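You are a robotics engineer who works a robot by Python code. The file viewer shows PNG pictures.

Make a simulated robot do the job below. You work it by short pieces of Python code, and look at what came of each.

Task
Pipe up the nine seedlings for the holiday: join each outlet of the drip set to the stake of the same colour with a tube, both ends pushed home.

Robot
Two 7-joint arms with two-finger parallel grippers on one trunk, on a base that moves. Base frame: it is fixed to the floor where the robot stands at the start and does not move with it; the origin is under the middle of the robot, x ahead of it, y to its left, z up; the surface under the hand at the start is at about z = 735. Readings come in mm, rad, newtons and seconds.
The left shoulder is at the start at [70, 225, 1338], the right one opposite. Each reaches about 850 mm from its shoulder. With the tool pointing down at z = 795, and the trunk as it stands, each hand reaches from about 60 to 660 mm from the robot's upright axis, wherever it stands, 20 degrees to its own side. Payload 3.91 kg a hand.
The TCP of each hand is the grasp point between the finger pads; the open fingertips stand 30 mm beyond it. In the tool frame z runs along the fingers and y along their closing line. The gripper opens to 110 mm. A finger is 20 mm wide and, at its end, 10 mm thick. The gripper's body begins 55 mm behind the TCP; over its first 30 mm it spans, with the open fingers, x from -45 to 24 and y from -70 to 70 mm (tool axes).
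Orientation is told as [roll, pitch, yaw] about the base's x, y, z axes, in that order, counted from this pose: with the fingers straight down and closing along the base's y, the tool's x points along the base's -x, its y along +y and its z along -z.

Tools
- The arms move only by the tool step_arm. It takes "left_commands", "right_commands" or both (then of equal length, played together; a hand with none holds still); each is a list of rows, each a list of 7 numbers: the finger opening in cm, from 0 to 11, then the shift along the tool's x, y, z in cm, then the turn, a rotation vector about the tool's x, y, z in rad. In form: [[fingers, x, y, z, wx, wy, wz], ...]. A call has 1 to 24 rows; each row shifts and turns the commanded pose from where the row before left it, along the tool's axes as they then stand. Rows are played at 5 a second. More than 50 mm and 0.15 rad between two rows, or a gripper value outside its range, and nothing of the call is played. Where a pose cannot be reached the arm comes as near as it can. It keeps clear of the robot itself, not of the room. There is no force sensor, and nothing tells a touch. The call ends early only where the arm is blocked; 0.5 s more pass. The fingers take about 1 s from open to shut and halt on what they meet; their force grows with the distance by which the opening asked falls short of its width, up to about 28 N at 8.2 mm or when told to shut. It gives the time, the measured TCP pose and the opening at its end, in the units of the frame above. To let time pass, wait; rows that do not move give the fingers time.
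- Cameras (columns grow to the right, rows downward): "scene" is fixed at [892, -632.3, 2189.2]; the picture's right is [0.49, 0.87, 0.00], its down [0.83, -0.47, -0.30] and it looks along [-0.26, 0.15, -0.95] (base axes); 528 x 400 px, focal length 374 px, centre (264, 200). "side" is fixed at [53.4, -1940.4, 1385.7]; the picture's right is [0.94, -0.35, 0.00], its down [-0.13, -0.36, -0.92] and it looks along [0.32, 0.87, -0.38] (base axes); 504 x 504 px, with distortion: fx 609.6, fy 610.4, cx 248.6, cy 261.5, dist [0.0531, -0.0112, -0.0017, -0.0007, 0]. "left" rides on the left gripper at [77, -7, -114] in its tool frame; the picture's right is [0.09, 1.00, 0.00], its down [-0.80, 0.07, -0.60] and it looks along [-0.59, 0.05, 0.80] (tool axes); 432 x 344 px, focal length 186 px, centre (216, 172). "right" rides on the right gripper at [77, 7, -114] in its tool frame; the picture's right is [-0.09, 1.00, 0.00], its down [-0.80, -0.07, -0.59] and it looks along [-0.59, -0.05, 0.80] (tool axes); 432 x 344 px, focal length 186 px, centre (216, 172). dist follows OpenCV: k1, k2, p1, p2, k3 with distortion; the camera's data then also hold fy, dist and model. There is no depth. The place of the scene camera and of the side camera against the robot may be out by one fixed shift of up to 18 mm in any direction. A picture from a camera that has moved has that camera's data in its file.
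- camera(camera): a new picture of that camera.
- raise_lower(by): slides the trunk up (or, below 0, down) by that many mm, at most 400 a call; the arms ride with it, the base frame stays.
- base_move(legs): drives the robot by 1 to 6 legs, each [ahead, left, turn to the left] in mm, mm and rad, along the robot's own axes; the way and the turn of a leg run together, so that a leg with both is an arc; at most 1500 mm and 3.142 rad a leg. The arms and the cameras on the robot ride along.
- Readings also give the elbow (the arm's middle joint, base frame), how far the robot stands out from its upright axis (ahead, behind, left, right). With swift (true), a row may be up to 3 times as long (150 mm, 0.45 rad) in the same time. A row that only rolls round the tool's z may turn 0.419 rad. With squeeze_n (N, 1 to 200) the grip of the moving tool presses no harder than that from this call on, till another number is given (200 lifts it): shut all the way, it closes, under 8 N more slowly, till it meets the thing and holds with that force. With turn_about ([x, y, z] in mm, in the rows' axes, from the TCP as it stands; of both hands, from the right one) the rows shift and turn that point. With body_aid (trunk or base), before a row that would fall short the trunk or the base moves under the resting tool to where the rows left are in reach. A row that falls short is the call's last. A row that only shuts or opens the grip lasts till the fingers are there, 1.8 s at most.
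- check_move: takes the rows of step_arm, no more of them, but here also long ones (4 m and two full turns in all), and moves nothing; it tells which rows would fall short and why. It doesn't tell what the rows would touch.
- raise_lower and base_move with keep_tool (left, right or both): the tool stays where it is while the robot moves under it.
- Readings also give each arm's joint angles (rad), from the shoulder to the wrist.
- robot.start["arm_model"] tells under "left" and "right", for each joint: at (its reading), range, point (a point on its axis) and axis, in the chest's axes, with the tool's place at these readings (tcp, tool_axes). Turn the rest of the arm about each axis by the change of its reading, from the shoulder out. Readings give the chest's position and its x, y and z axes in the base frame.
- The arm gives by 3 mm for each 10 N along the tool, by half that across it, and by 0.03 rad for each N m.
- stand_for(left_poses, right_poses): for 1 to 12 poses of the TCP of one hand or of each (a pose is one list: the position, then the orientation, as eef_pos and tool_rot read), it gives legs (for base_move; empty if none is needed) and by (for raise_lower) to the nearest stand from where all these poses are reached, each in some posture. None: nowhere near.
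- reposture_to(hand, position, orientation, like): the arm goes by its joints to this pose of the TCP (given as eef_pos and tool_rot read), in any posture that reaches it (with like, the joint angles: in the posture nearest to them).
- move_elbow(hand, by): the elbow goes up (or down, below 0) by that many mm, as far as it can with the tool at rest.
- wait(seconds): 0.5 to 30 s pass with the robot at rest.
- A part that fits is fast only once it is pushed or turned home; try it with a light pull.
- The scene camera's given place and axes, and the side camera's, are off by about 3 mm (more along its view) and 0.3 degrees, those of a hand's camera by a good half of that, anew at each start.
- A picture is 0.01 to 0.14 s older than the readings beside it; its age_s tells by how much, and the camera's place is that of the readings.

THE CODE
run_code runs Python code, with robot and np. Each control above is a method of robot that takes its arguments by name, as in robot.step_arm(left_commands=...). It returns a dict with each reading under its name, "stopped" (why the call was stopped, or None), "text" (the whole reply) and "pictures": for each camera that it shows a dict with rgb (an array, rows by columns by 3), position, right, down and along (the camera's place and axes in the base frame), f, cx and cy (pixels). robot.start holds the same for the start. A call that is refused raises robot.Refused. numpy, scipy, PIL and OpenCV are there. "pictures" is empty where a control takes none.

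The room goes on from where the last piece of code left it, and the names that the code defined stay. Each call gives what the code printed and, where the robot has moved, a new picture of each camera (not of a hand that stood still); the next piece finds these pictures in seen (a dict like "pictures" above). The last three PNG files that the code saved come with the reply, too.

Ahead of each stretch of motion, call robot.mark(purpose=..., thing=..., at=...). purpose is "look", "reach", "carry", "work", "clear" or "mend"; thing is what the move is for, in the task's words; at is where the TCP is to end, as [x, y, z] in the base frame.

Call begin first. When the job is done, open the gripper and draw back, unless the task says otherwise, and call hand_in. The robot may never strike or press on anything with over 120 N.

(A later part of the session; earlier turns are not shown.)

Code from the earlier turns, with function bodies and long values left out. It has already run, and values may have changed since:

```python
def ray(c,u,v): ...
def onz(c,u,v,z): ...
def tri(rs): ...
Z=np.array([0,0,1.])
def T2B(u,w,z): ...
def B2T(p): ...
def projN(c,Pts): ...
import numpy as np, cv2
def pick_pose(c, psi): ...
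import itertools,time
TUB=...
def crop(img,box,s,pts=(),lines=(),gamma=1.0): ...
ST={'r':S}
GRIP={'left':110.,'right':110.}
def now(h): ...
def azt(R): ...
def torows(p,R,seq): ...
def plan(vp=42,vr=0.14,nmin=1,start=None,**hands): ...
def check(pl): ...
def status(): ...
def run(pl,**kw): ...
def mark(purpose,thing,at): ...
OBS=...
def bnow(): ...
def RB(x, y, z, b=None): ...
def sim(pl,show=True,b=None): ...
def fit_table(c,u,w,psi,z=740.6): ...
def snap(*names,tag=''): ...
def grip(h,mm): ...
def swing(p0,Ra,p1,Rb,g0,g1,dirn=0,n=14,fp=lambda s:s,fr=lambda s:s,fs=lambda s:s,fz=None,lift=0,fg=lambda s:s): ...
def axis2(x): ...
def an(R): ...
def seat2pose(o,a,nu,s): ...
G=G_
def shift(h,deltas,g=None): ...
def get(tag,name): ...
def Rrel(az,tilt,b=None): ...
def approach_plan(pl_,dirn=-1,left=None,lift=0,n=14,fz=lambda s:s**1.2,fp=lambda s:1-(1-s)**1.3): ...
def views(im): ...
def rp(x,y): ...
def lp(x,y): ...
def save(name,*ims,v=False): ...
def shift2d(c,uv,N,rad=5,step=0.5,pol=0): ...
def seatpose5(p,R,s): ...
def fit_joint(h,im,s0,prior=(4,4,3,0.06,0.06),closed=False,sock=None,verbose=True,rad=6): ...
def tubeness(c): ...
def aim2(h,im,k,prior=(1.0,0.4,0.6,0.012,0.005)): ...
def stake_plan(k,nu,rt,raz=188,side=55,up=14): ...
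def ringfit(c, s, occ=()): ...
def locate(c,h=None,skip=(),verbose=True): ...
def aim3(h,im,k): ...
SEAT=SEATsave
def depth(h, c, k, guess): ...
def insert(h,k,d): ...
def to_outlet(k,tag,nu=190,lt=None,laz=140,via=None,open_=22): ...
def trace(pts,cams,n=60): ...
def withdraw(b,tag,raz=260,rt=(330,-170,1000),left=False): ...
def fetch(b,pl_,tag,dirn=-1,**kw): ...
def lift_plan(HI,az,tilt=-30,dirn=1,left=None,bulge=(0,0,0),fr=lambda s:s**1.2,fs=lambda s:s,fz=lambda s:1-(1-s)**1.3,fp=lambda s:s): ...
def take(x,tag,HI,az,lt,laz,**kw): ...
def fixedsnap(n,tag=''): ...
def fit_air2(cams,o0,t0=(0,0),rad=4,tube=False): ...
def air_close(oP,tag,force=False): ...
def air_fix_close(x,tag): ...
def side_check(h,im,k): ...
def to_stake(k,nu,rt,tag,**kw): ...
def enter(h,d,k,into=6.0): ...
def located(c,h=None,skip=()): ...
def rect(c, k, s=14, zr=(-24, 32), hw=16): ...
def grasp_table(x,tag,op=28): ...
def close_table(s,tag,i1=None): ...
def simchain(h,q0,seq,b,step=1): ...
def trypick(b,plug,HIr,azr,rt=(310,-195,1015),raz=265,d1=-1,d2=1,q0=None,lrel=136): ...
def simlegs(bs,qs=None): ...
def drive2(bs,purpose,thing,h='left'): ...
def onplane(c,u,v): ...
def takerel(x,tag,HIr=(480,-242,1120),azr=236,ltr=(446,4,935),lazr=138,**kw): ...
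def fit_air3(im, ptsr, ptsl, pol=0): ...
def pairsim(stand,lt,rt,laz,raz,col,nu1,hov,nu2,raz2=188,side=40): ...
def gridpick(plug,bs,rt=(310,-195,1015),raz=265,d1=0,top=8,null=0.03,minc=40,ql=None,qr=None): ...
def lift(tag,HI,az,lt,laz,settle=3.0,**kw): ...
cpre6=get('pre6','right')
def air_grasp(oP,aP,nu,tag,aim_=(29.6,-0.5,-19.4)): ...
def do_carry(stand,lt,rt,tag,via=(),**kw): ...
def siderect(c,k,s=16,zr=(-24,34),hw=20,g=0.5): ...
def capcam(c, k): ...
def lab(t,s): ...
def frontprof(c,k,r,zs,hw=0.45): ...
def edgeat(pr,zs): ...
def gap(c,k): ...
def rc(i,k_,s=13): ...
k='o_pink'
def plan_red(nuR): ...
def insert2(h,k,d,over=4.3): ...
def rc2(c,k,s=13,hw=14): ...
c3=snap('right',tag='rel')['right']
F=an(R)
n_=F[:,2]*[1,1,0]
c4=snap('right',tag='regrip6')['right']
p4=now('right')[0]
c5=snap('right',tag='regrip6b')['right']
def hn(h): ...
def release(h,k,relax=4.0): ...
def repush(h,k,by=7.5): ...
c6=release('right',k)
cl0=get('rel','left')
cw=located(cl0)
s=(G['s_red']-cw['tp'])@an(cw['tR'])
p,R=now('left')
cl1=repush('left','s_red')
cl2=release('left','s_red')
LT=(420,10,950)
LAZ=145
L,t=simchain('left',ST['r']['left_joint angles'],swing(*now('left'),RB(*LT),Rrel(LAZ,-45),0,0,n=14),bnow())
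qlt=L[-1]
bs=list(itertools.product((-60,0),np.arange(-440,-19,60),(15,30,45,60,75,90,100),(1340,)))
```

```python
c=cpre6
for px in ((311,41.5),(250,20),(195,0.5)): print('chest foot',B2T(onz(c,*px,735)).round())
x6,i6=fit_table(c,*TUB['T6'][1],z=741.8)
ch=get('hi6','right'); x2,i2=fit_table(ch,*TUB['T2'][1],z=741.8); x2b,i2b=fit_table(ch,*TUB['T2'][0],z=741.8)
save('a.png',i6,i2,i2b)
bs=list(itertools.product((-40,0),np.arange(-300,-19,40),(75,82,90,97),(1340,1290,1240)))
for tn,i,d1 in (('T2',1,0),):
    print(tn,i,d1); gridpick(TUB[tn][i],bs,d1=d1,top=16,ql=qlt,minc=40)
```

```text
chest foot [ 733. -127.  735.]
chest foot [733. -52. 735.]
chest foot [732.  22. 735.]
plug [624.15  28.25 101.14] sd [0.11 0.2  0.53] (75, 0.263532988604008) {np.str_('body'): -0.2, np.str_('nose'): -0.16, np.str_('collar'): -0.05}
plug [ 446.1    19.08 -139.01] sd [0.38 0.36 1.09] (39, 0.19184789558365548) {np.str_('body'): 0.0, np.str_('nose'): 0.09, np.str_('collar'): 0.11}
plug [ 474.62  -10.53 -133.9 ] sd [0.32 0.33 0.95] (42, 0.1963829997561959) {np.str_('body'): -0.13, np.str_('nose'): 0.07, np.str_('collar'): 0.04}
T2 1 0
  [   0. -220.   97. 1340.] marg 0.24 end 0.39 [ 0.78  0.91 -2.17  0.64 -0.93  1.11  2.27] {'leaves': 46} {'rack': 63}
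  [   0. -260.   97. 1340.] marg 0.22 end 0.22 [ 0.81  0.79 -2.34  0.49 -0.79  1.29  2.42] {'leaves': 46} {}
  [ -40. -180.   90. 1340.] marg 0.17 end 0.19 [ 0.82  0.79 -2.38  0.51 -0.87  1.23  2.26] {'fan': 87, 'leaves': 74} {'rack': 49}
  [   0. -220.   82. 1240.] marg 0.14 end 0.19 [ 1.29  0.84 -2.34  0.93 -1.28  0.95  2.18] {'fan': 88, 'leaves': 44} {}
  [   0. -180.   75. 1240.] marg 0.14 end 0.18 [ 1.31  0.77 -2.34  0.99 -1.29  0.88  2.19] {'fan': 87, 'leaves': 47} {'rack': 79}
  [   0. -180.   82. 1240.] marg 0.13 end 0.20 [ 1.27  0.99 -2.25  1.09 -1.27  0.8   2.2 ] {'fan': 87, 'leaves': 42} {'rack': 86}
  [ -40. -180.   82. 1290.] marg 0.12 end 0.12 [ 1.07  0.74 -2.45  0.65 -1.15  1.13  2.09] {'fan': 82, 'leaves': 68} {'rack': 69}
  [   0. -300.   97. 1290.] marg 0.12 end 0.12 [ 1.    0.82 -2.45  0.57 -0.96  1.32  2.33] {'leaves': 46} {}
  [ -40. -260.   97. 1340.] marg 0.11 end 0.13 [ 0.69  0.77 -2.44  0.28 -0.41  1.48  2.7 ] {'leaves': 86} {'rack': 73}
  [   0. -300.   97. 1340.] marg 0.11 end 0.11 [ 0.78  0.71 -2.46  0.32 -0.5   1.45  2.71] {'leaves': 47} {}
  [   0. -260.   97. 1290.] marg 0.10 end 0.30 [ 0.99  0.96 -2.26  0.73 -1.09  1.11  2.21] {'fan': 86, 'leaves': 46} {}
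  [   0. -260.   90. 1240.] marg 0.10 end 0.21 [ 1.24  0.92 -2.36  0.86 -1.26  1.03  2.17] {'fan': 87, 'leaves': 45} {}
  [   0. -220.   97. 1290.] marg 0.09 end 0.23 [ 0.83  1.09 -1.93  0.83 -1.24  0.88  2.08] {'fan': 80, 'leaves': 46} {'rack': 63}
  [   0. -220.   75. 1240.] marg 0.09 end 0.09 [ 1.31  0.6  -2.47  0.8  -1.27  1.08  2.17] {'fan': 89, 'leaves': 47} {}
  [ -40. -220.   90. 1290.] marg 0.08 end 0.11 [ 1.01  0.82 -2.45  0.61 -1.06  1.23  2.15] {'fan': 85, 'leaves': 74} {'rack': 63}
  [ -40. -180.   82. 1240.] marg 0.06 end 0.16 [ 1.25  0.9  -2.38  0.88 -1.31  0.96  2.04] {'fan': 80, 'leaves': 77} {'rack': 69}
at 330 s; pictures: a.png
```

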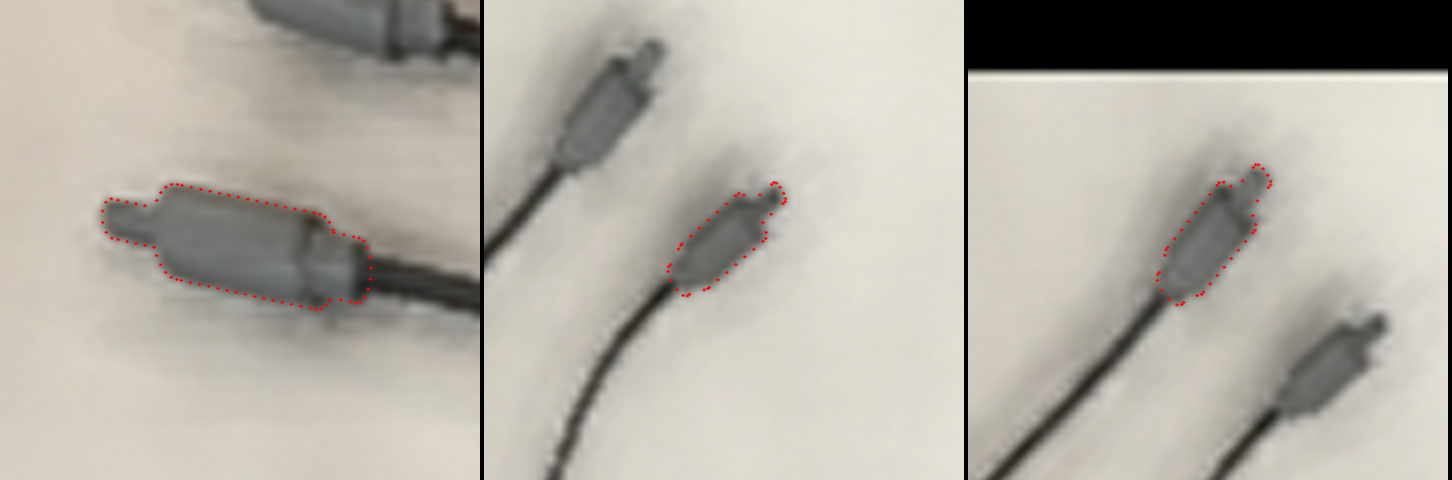

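```python
TUB['T2']=((474.6,-10.5,-134),(446.1,19.1,-139)); TUB['T6']=(TUB['T6'][0],(624.2,28.3,101))
OBS['chest']=((732,900),(-127,225),(735,1070)); OBS['tubes']=((315,600),(-1370,-1150),(735,1025))
def out_plan(LT=(405,35,950),LAZ=148,rt=(310,-195,1015),raz=265,lvia=None,left=True,right=True):
    hands={}
    if right:
        p,R=now('right'); n_=an(R)[:,2]; p1=p+n_*40+Z*10
        hands['right']=[(p1,R,22)]+swing(p1,R,RB(*rt),Rrel(raz,-40),22,33,n=8,fp=lambda s:1-(1-s)**1.7,fr=lambda s:s**1.5,fs=lambda s:s**1.5)
    if left:
        p,R=now('left'); n_=an(R)[:,2]; p1=p+n_*42+Z*16
        w_=swing(p1,R,RB(*LT),Rrel(LAZ,-45),22,42,n=8,fz=lambda s:1-(1-s)**2,fr=lambda s:s**1.5,fs=lambda s:s**1.5)
        if lvia is not None: w_=[(q+T2B(*lvia)*np.sin(np.pi*(i+1)/8),Rq,g) for i,(q,Rq,g) in enumerate(w_)]
        hands['left']=[(p1,R,22)]+w_
    pl=plan(vr=0.147,**hands); o_=sim(pl); r=check(pl)
    return pl,{h:o_[h][-1] if h in o_ else ST['r'][h+'_joint angles'] for h in ('left','right')},'every row' in r['text']
pl,q,g_=out_plan(lvia=(0,35,10))
print([B2T(a[0]).round().tolist() for a in pl['left'][1]])
B7=np.array([-5,-215,94,bnow()[3]])
simlegs([(-130,-720,14),(-75,-455,54),B7],q)
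```

```text
right 12 rows; err 0.0 margin 0.12 camgap 145 q [ 1.    1.58 -1.49  2.29 -0.72  0.21  0.71] near {'set': 13, 'tubes': 1}
left 12 rows; err 0.0 margin 0.39 camgap 124 q [-0.01  0.66 -0.82  2.13 -0.07 -0.88  0.62] near {'tank': 38, 'set': 55, 'tubes': -24, 'laptop': 59}
arm gap 167
every row is in reach
[[549.0, -1160.0, 874.0], [532.0, -1137.0, 886.0], [510.0, -1120.0, 899.0], [486.0, -1106.0, 912.0], [460.0, -1092.0, 924.0], [434.0, -1080.0, 935.0], [405.0, -1072.0, 943.0], [375.0, -1067.0, 949.0], [344.0, -1066.0, 952.0], [313.0, -1068.0, 952.0], [289.0, -1072.0, 951.0], [277.0, -1074.0, 950.0]]
legs [[-16.17, 272.57, 0.54], [197.78, 192.83, 0.7], [255.15, -1.16, 0.7]] u -130 -4 {'left': {'rack': 63, 'tubes': 91}, 'right': {'leaves': 35, 'tubes': 69}}
at 330 s; pictures: scene, side
```

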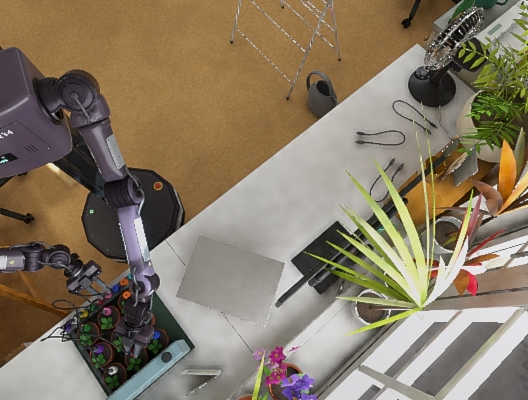

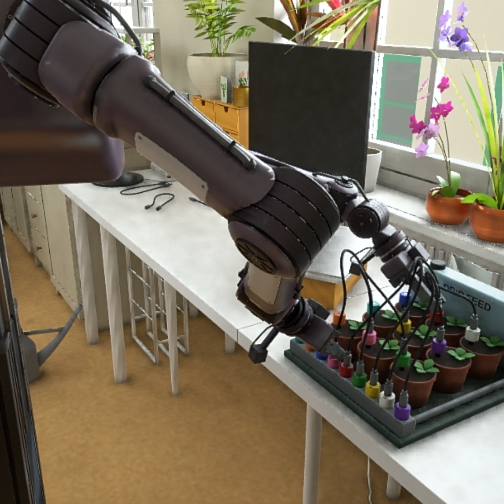

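```python
def go_out(pl,tag):
    mark('clear','tube',pl[list(pl)[0]][1][-1][0]); run(pl); im=snap('right','left','side','scene',tag='out'+tag)
    save('a.png',crop(im['side']['rgb'],(300,200,504,450),4,gamma=0.8),crop(im['scene']['rgb'],(20,250,200,400),5,gamma=0.7))
    save('b.png',crop(im['right']['rgb'],(0,0,240,200),4,gamma=0.7)[::-1,::-1],crop(im['left']['rgb'],(80,0,320,200),4,gamma=0.7)[::-1,::-1]); return im
im=go_out(pl,'6')
```

```text
right off [-0.62 -0.55 -2.4 ] rot 0.003
left off [-0.43 -1.75  0.2 ] rot 0.006
at 334 s; pictures: scene, right, left, side, a.png, b.png
```

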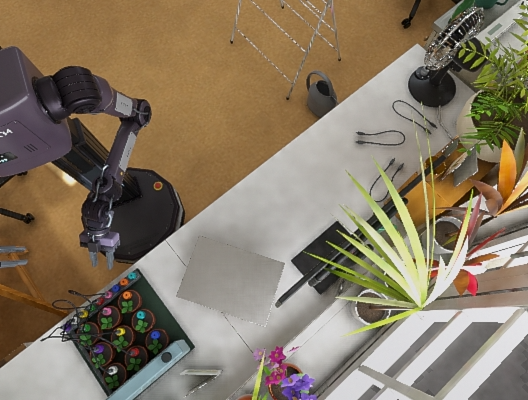

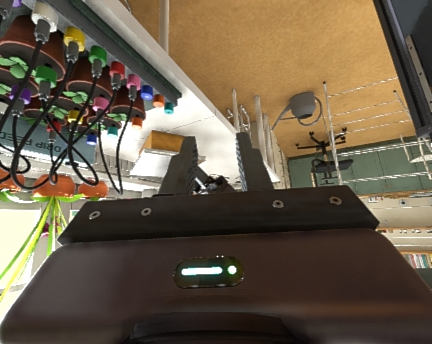

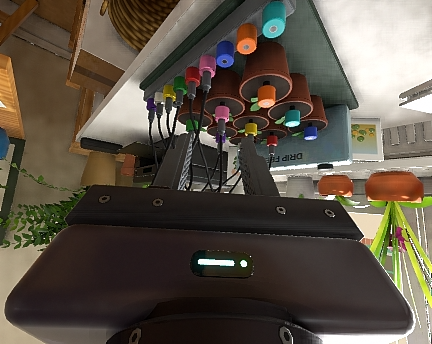

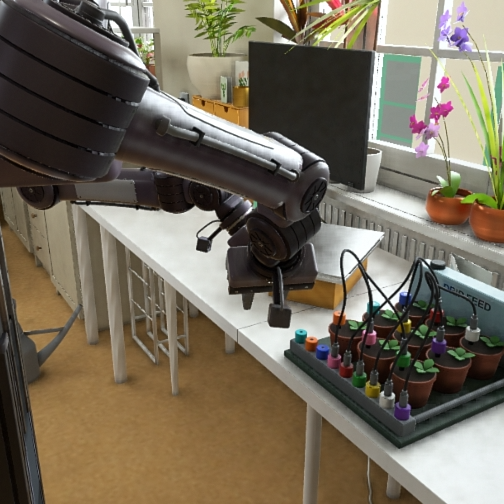

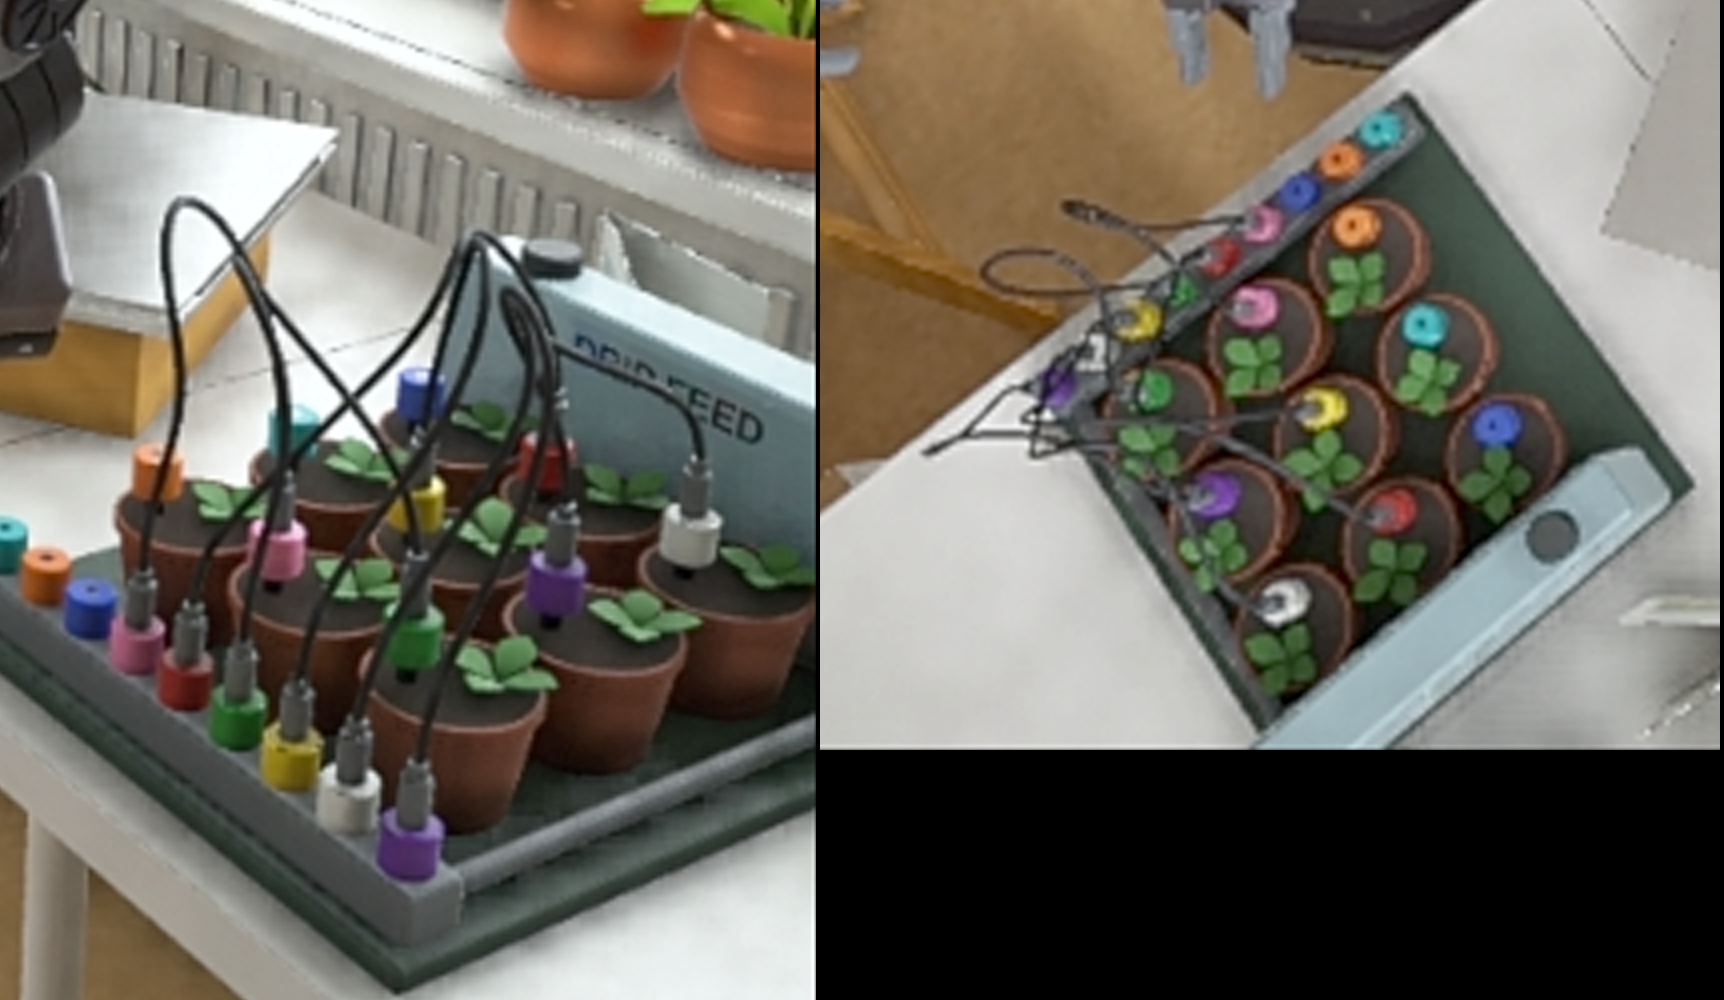

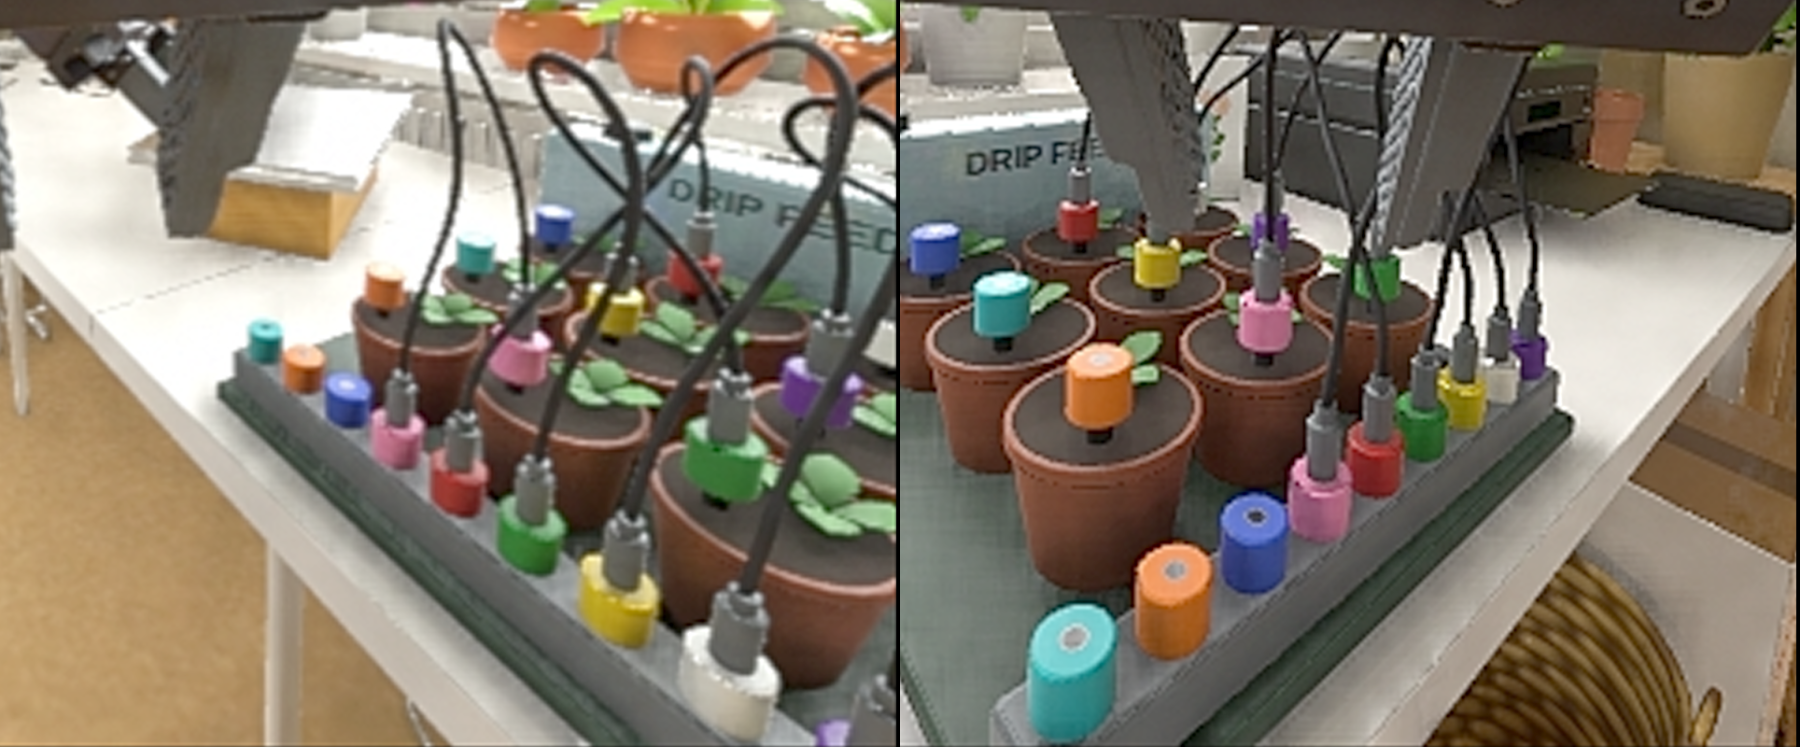

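```python
print('pink apex',B2T(tri([ray(im['side'],347.5,250),ray(im['scene'],71,291.6)])[0]))
drive2([(-130,-720,14),(-75,-455,54),B7],'reach','tube','right')
pl,pre=approach_plan(TUB['T2'][1],dirn=0,fz=lambda s:s**1.6); sim(pl); r=check(pl)
```

```text
pink apex [  324.29 -1186.74  1014.84]
legs [[-11.82, 271.57, 0.54], [197.78, 192.83, 0.7], [255.15, -1.16, 0.7]] u -130 -4 {'left': {'rack': 65, 'tubes': 92}, 'right': {'leaves': 35, 'tubes': 73}}
None
left [-72.85 184.49 951.7 ] az,tilt [-117.05  -44.75] w 41.8 q [-0.32  0.32 -0.51  2.13 -0.09 -0.91  0.17] elb [-315.18 -248.14 1061.5 ]
right [ 162.05  108.65 1013.3 ] az,tilt [ -0.13 -39.94] w 32.4 q [ 1.43  1.6  -1.93  2.31 -0.73  0.2   0.7 ] elb [ 509.06  -95.31 1333.7 ]
base [  -4.27 -215.85] 95.1 chest [  -5.78 -212.51 1340.1 ] t 339.5
right 20 rows; err 0.0 margin 0.23 camgap 117 q [ 0.85  0.94 -2.12  0.65 -1.15  1.06  2.12] near {'table': 72, 'fan': 85, 'leaves': 46}
arm gap 176
every row is in reach
at 340 s; pictures: scene, right, left, side
```

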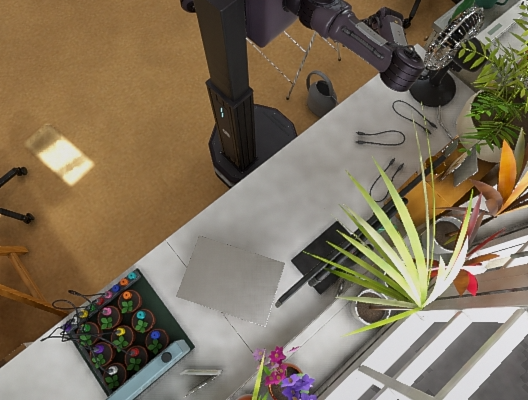

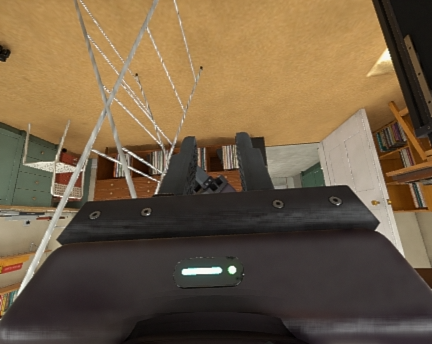

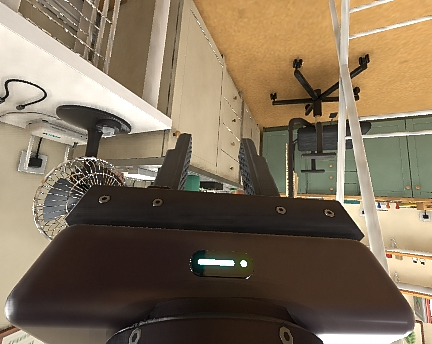

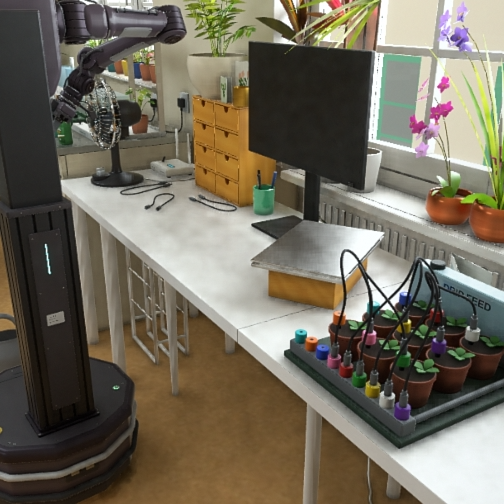

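```python
mark('reach','tube',pre); run(pl)
im=snap('right','left',tag='pre7'); x,i1=fit_table(im['right'],*TUB['T2'][1],z=741.8); save('a.png',i1); status()
pk,Rk=pick_pose(T2B(x[0],x[1],741.5),x[2]); h_=bnow()[2]
for HIr,azr in (((470,-215,1120),236),((440,-230,1110),240)):
    L,t=simchain('right',ST['r']['right_joint angles'],[(pk,Rk)]+swing(pk+Z*25,Rk,RB(*HIr),Rrel(azr,-30),0,0,dirn=0,n=20,fr=lambda s:s**1.2,fz=lambda s:1-(1-s)**1.3),bnow()); print(t,B2T(RB(*HIr)))
```

```text
right off [-0.25 -3.05  1.7 ] rot 0.006
plug [ 443.51   16.55 -136.15] sd [0.14 0.13 0.45] (95, 0.2999637888623931) {np.str_('body'): -0.14, np.str_('nose'): -0.32, np.str_('collar'): -0.1}
left [-73.15 183.43 950.8 ] az,tilt [-117.01  -44.75] w 41.8 q [-0.32  0.32 -0.5   2.13 -0.1  -0.91  0.17] elb [-313.51 -250.08 1059.7 ]
right [467.4   34.78 796.2 ] az,tilt [-139.04   44.98] w 31.5 q [ 0.88  0.98 -2.16  0.73 -1.06  1.05  2.2 ] elb [ 440.46   22.79 1216.3 ]
base [  -4.28 -215.95] 95.1 chest [  -3.84 -215.72 1340.5 ] t 344.5
err 0.0 marg 0.33 camgap 112 q [ 1.69  1.28 -1.68  2.07 -1.05  0.12  1.43] near {'leaves': 49} [ 170.22  266.1  1120.  ]
err 0.0 marg 0.33 camgap 112 q [ 1.41  1.39 -1.4   2.14 -1.1   0.13  1.3 ] near {'leaves': 47} [ 187.76  237.51 1110.  ]
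at 345 s; pictures: scene, right, side, a.png
```

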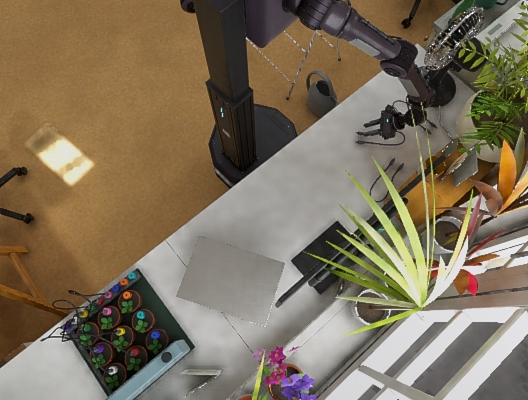

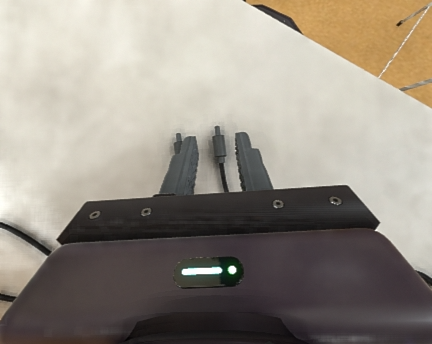

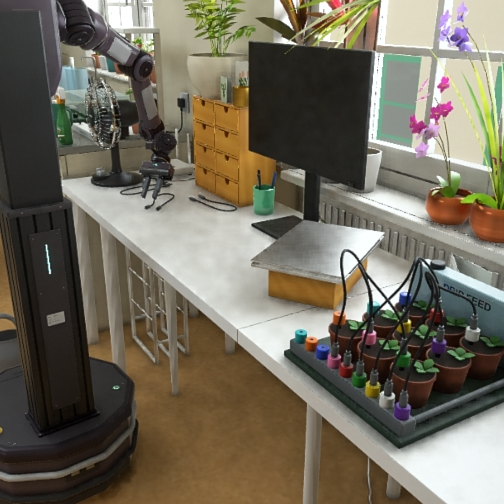

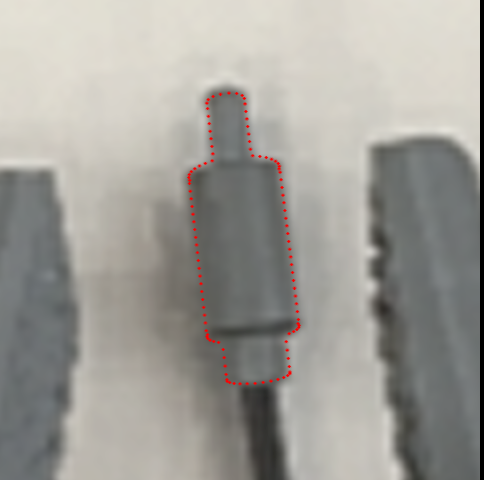

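```python
im=takerel(x,'7',HIr=(455,-238,1118),azr=236,ltr=(412,20,938),lazr=140,dirn=0,fp=lambda s:s**1.4)
```

```text
right off [ 1.06  2.3  -2.  ] rot 0.005
plug [ 445.74   18.66 -135.86] sd [0.13 0.13 0.41] (120, 0.31870552492409415) {np.str_('body'): 0.13, np.str_('nose'): -0.29, np.str_('collar'): 0.17}
seat [ 31.91  -0.88 -20.82] tcp z 762.5
NOT CLOSING
at 346 s; pictures: scene, right, side, a.png
```

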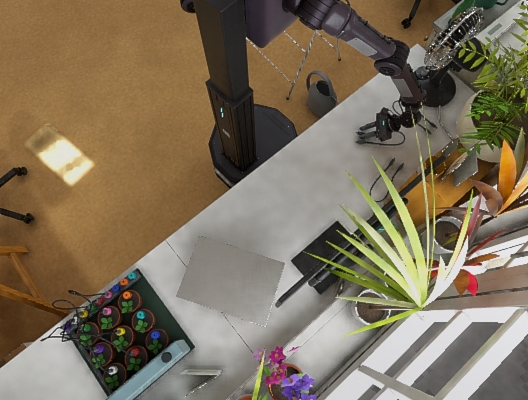

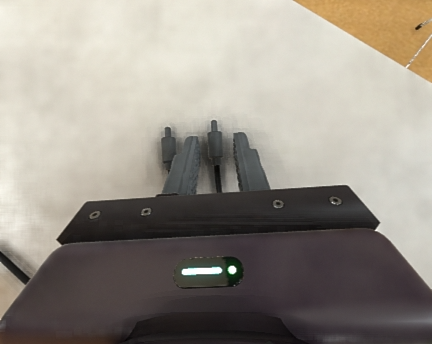

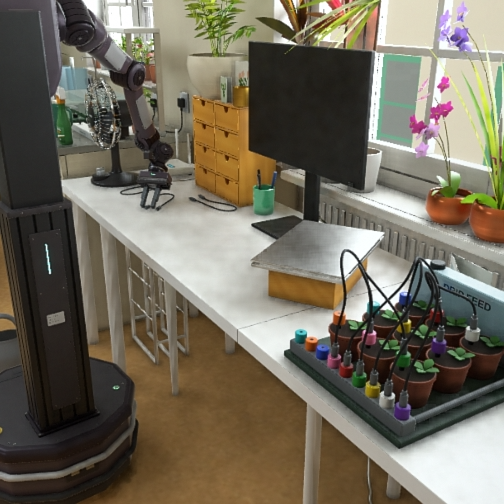

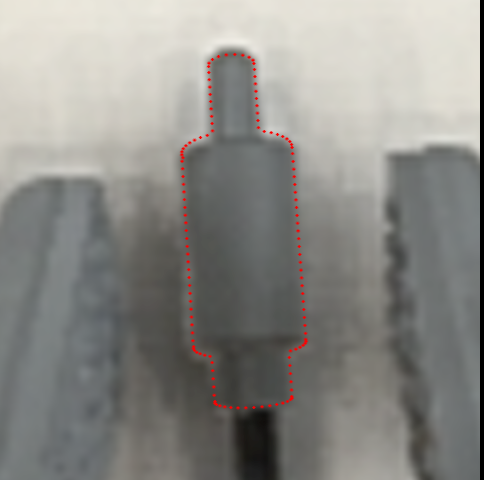

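```python
good_,t=close_table([32.5,0,-22.8],'7'); save('a.png',t); print(good_)
def liftrel(tag,HIr,azr,ltr,lazr,**kw):
    h_=bnow()[2]; return lift(tag,B2T(RB(*HIr)),azr+h_,B2T(RB(*ltr)),lazr+h_,**kw)
if good_ and 31<SEAT['right'][0]<35.5: im=liftrel('7',(455,-238,1118),236,(412,20,938),140,dirn=0,fp=lambda s:s**1.4)
```

```text
right width 11.7 None
right seat a,y,n [ 32.62  -0.12 -22.76] lean 0.7 sd [0.23 0.12 0.3 ] (41, 0.36295231398609573)
True
right 17 rows; err 0.0 margin 0.31 camgap 116 q [ 1.33  1.37 -1.27  2.1  -1.14  0.11  1.34] near {'table': 62, 'fan': 69, 'leaves': 45}
left 17 rows; err 0.0 margin 0.39 camgap 116 q [ 0.16  0.71 -0.92  2.05 -0.25 -0.77  0.77] near {'rack': 62}
arm gap 247
every row is in reach
right off [-2.44  0.38  3.1 ] rot 0.006
left off [ 0.32  0.53 -1.  ] rot 0.003
left [-58.75 188.69 936.9 ] az,tilt [-125.17  -45.09] w 41.8 q [-0.28  0.29 -0.44  2.06 -0.34 -0.85  0.22] elb [-307.84 -235.98 1059.7 ]
right [ 191.82  253.65 1121.  ] az,tilt [-29.31 -30.02] w 11.7 q [ 1.49  1.39 -1.44  2.13 -1.1   0.12  1.37] elb [ 496.71  -29.75 1334.8 ]
base [  -4.28 -215.95] 95.1 chest [  -4.65 -215.17 1340.7 ] t 353.9
at 355 s; pictures: scene, right, left, side, a.png, b.png
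```

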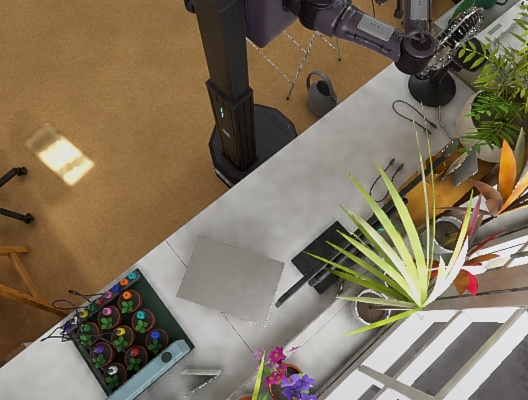

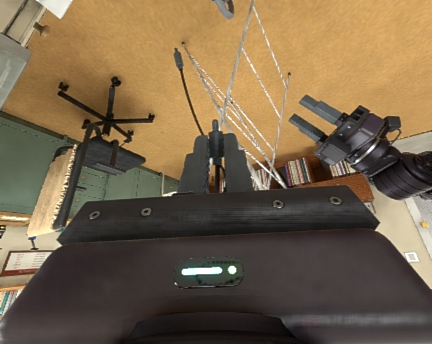

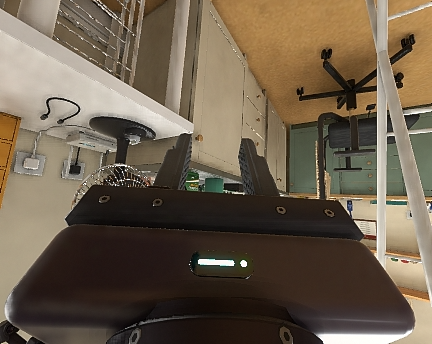

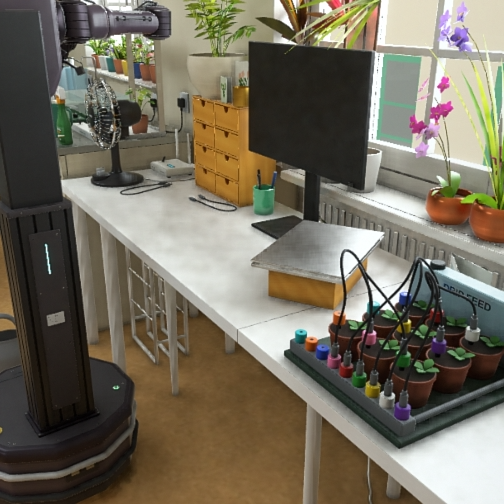

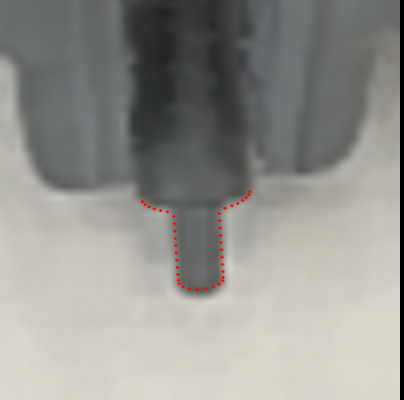

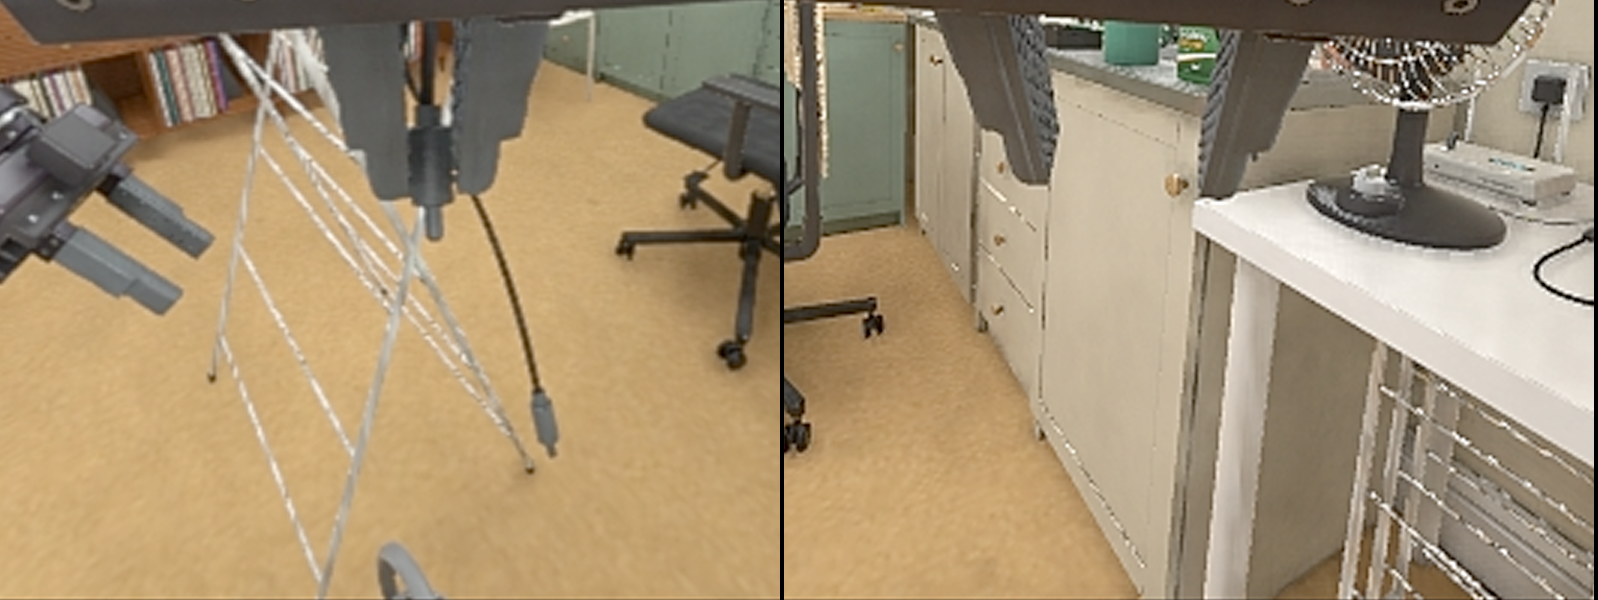

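```python
ima=im; im=snap('right','left',tag='hi7b')
for z_ in (850,865,880,900):
    P_=onz(im['right'],*rp(549,445),z_); print(B2T(P_).round(),projN(im['left'],P_[None])[0].round(1))
save('a.png',crop(ima['right']['rgb'],(150,30,210,90),7,gamma=0.7)[::-1,::-1],crop(im['right']['rgb'],(150,30,210,90),7,gamma=0.7)[::-1,::-1],crop(im['left']['rgb'],(145,115,215,190),9,gamma=0.6)[::-1,::-1])
```

```text
[146. 355. 850.] [178.  144.6]
[153. 348. 865.] [172.6 150.7]
[160. 340. 880.] [167.  156.9]
[169. 330. 900.] [159.3 165.5]
at 355 s; pictures: a.png
```

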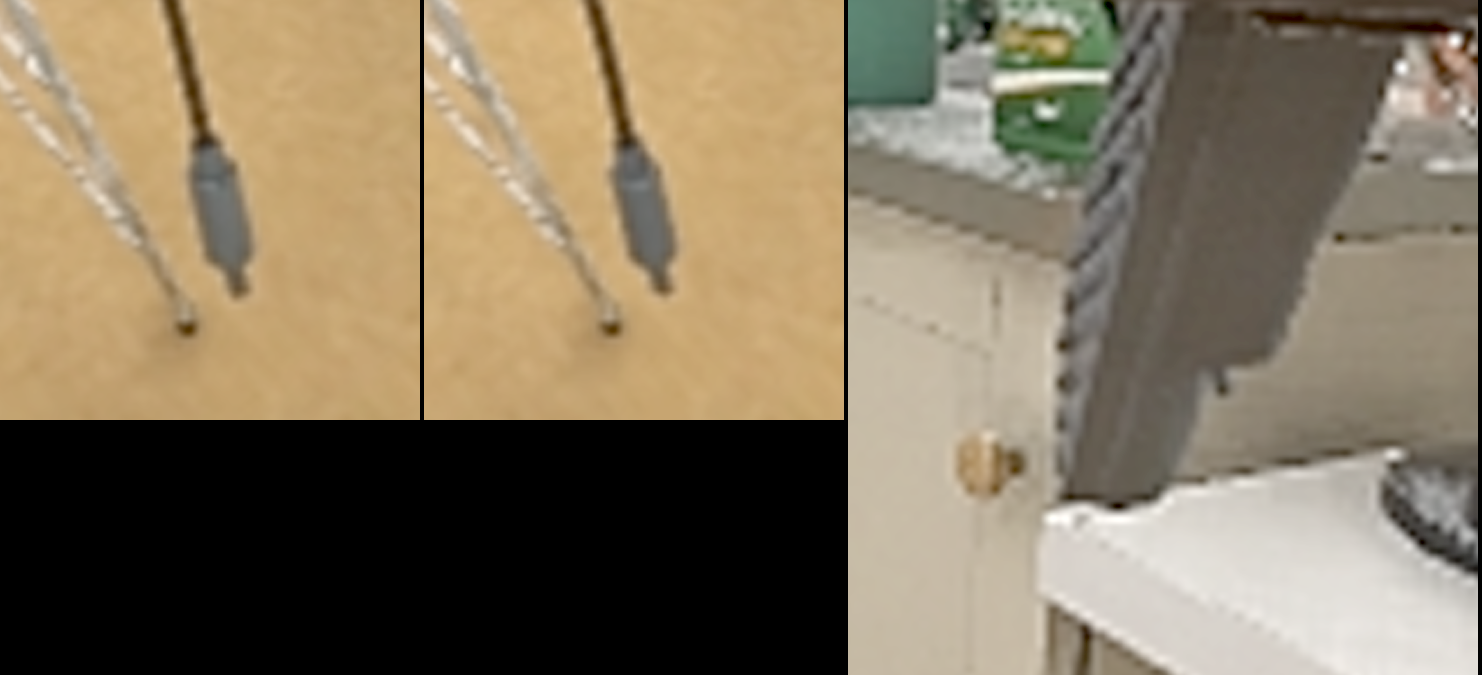

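```python
tip,e=tri([ray(im['right'],175.6,48.1),ray(im['left'],173.4,146.3)]); print(B2T(tip),e)
o0=tip+Z*10; nu=218
pg,Rg=seat2pose(o0,axis2(np.tan(np.radians([5,-3]))),nu,[31,0,-19]); n_=an(Rg)[:,2]; pw=pg+n_*70+Z*8
pl=plan(left=swing(*now('left'),pw,Rg,GRIP['left'],42,n=6),vp=40); sim(pl); r=check(pl)
mark('reach','tube',pw); run(pl); im=snap('right','left',tag='hi7c'); views(im)
```

```text
[154.23 350.49 854.53] [np.float64(0.2310837549434356), np.float64(0.23108375494340977)]
left 6 rows; err 0.0 margin 0.45 camgap 120 q [ 0.35  0.05 -0.68  1.32 -0.62 -0.61  0.4 ] near {'rack': 56}
arm gap 145
every row is in reach
left off [-2.04 -0.35  1.37] rot 0.005
at 357 s; pictures: scene, left, side, b.png
```

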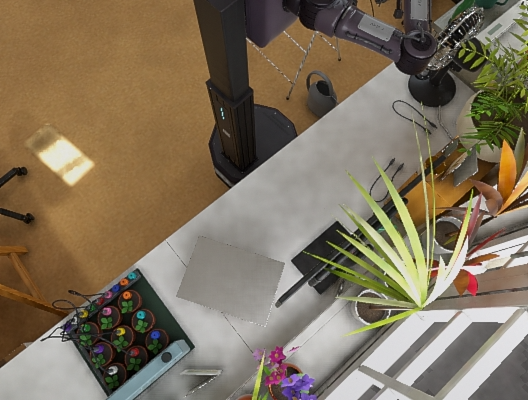

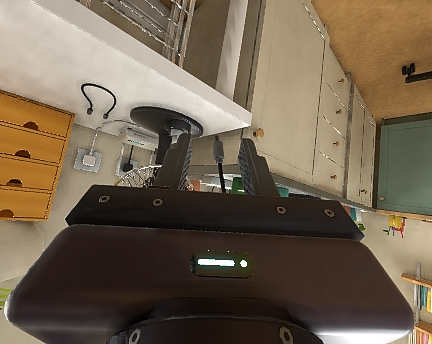

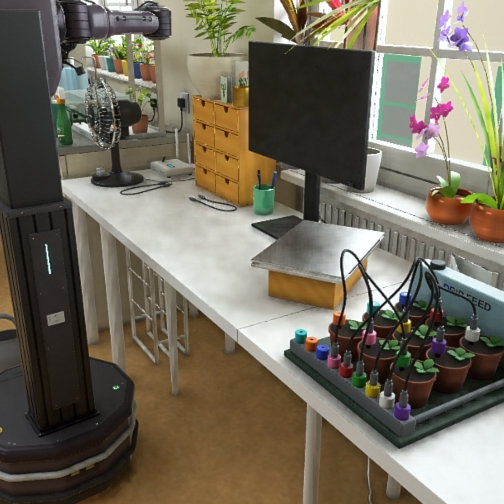

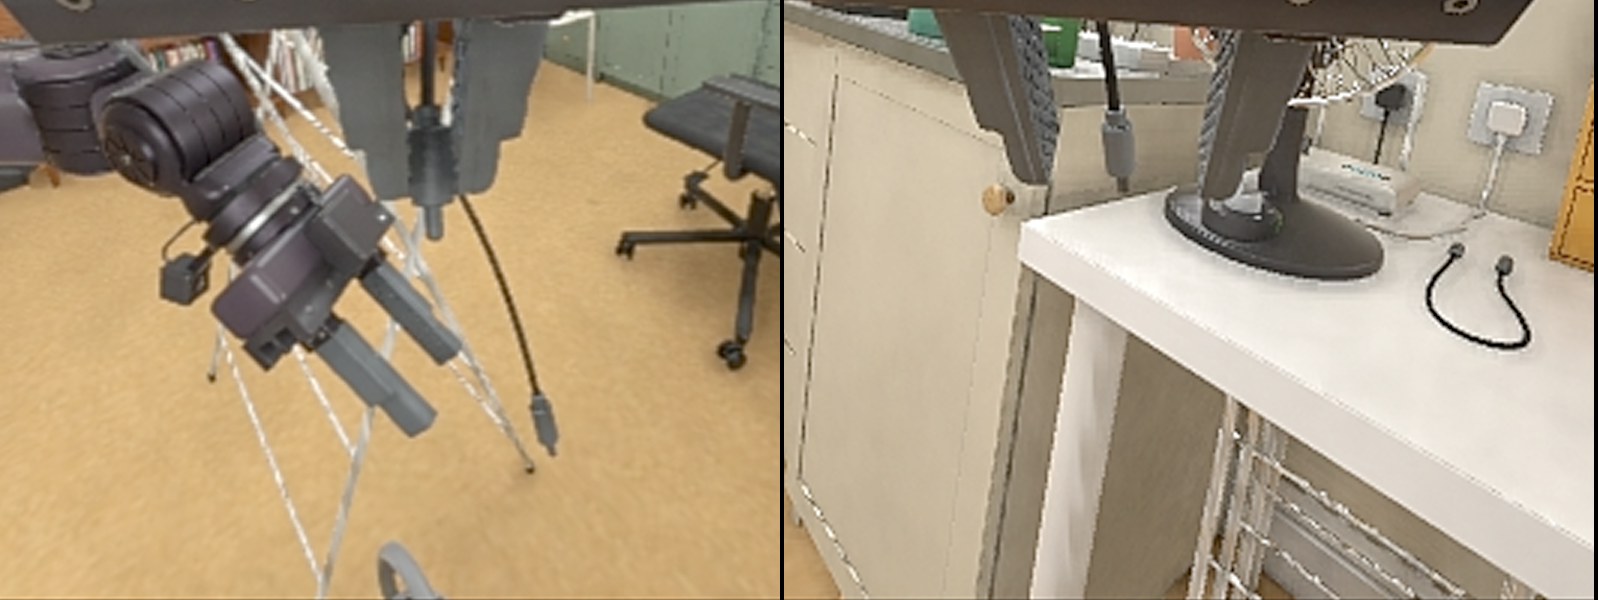

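```python
ima=im; im=snap('right','left',tag='hi7d')
_=fit_air3(ima,[(553,454),(538,394)],[(1123,192),(1114,111)],pol=0)
oP,aP,ims=fit_air3(im,[(553,454),(538,394)],[(1123,192),(1114,111)],pol=0); save('a.png',*ims)
```

```text
manual [147.79 351.93 860.27] [20.9  -0.81] [ 0.5 -0.  -0.2 -0.6  0.1  0.6  0.2 -0.2]
shoulder [148.1  351.88 860.41] lean [21.29  0.88] (136, 0.21823282375521313)
manual [147.79 351.93 860.27] [20.9  -0.81] [ 0.5 -0.  -0.2 -0.6  0.1  0.6  0.2 -0.2]
shoulder [148.13 351.88 860.41] lean [21.33  0.86] (136, 0.22000764428300765)
at 357 s; pictures: a.png
```

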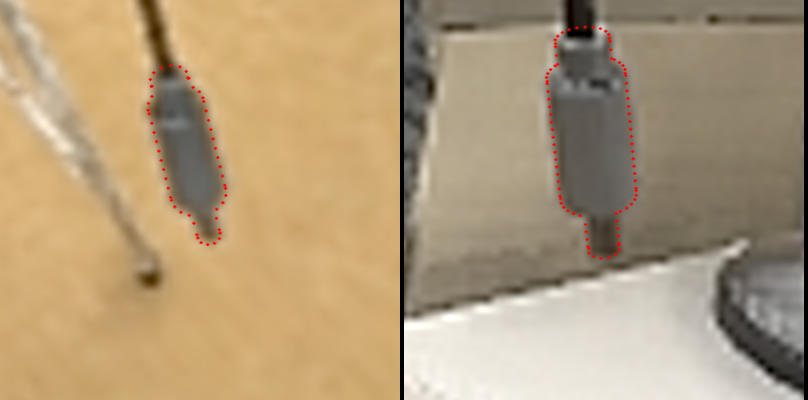

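```python
good7=air_grasp(oP,axis2(np.tan(np.radians([20,0.5]))),218,'7',aim_=(32.0,-0.3,-18.8)); print(good7)
```

```text
left 5 rows; err 0.0 margin 0.30 camgap 133 q [ 0.43 -0.1  -0.61  0.94 -0.54 -0.22  0.27] near {'rack': 54}
arm gap 151
every row is in reach
left off [ 1.45  1.38 -1.37] rot 0.006
left seat [ 31.17  -0.1  -16.53] lean n,y [-1.64 -0.24] sd [0.19 0.08 0.48] shift [ 2.18 -2.28  2.94] {'p1': (127, 0.39), 'f2': (42, 0.4), 'p2': (9, 0.1)}
if the arm settles [ 32.96   0.38 -18.09]
left width 11.5 None
left seat [ 31.46  -0.24 -16.7 ] lean n,y [-1.48 -0.1 ] sd [0.22 0.1  0.42] shift [ 0.79 -2.79  0.66] {'p1': (48, 0.19), 'f2': (33, 0.43), 'p2': (12, 0.23)}
[ 31.46  -0.24 -17.16  -0.03]
True
at 359 s; pictures: scene, left, side, a.png
```

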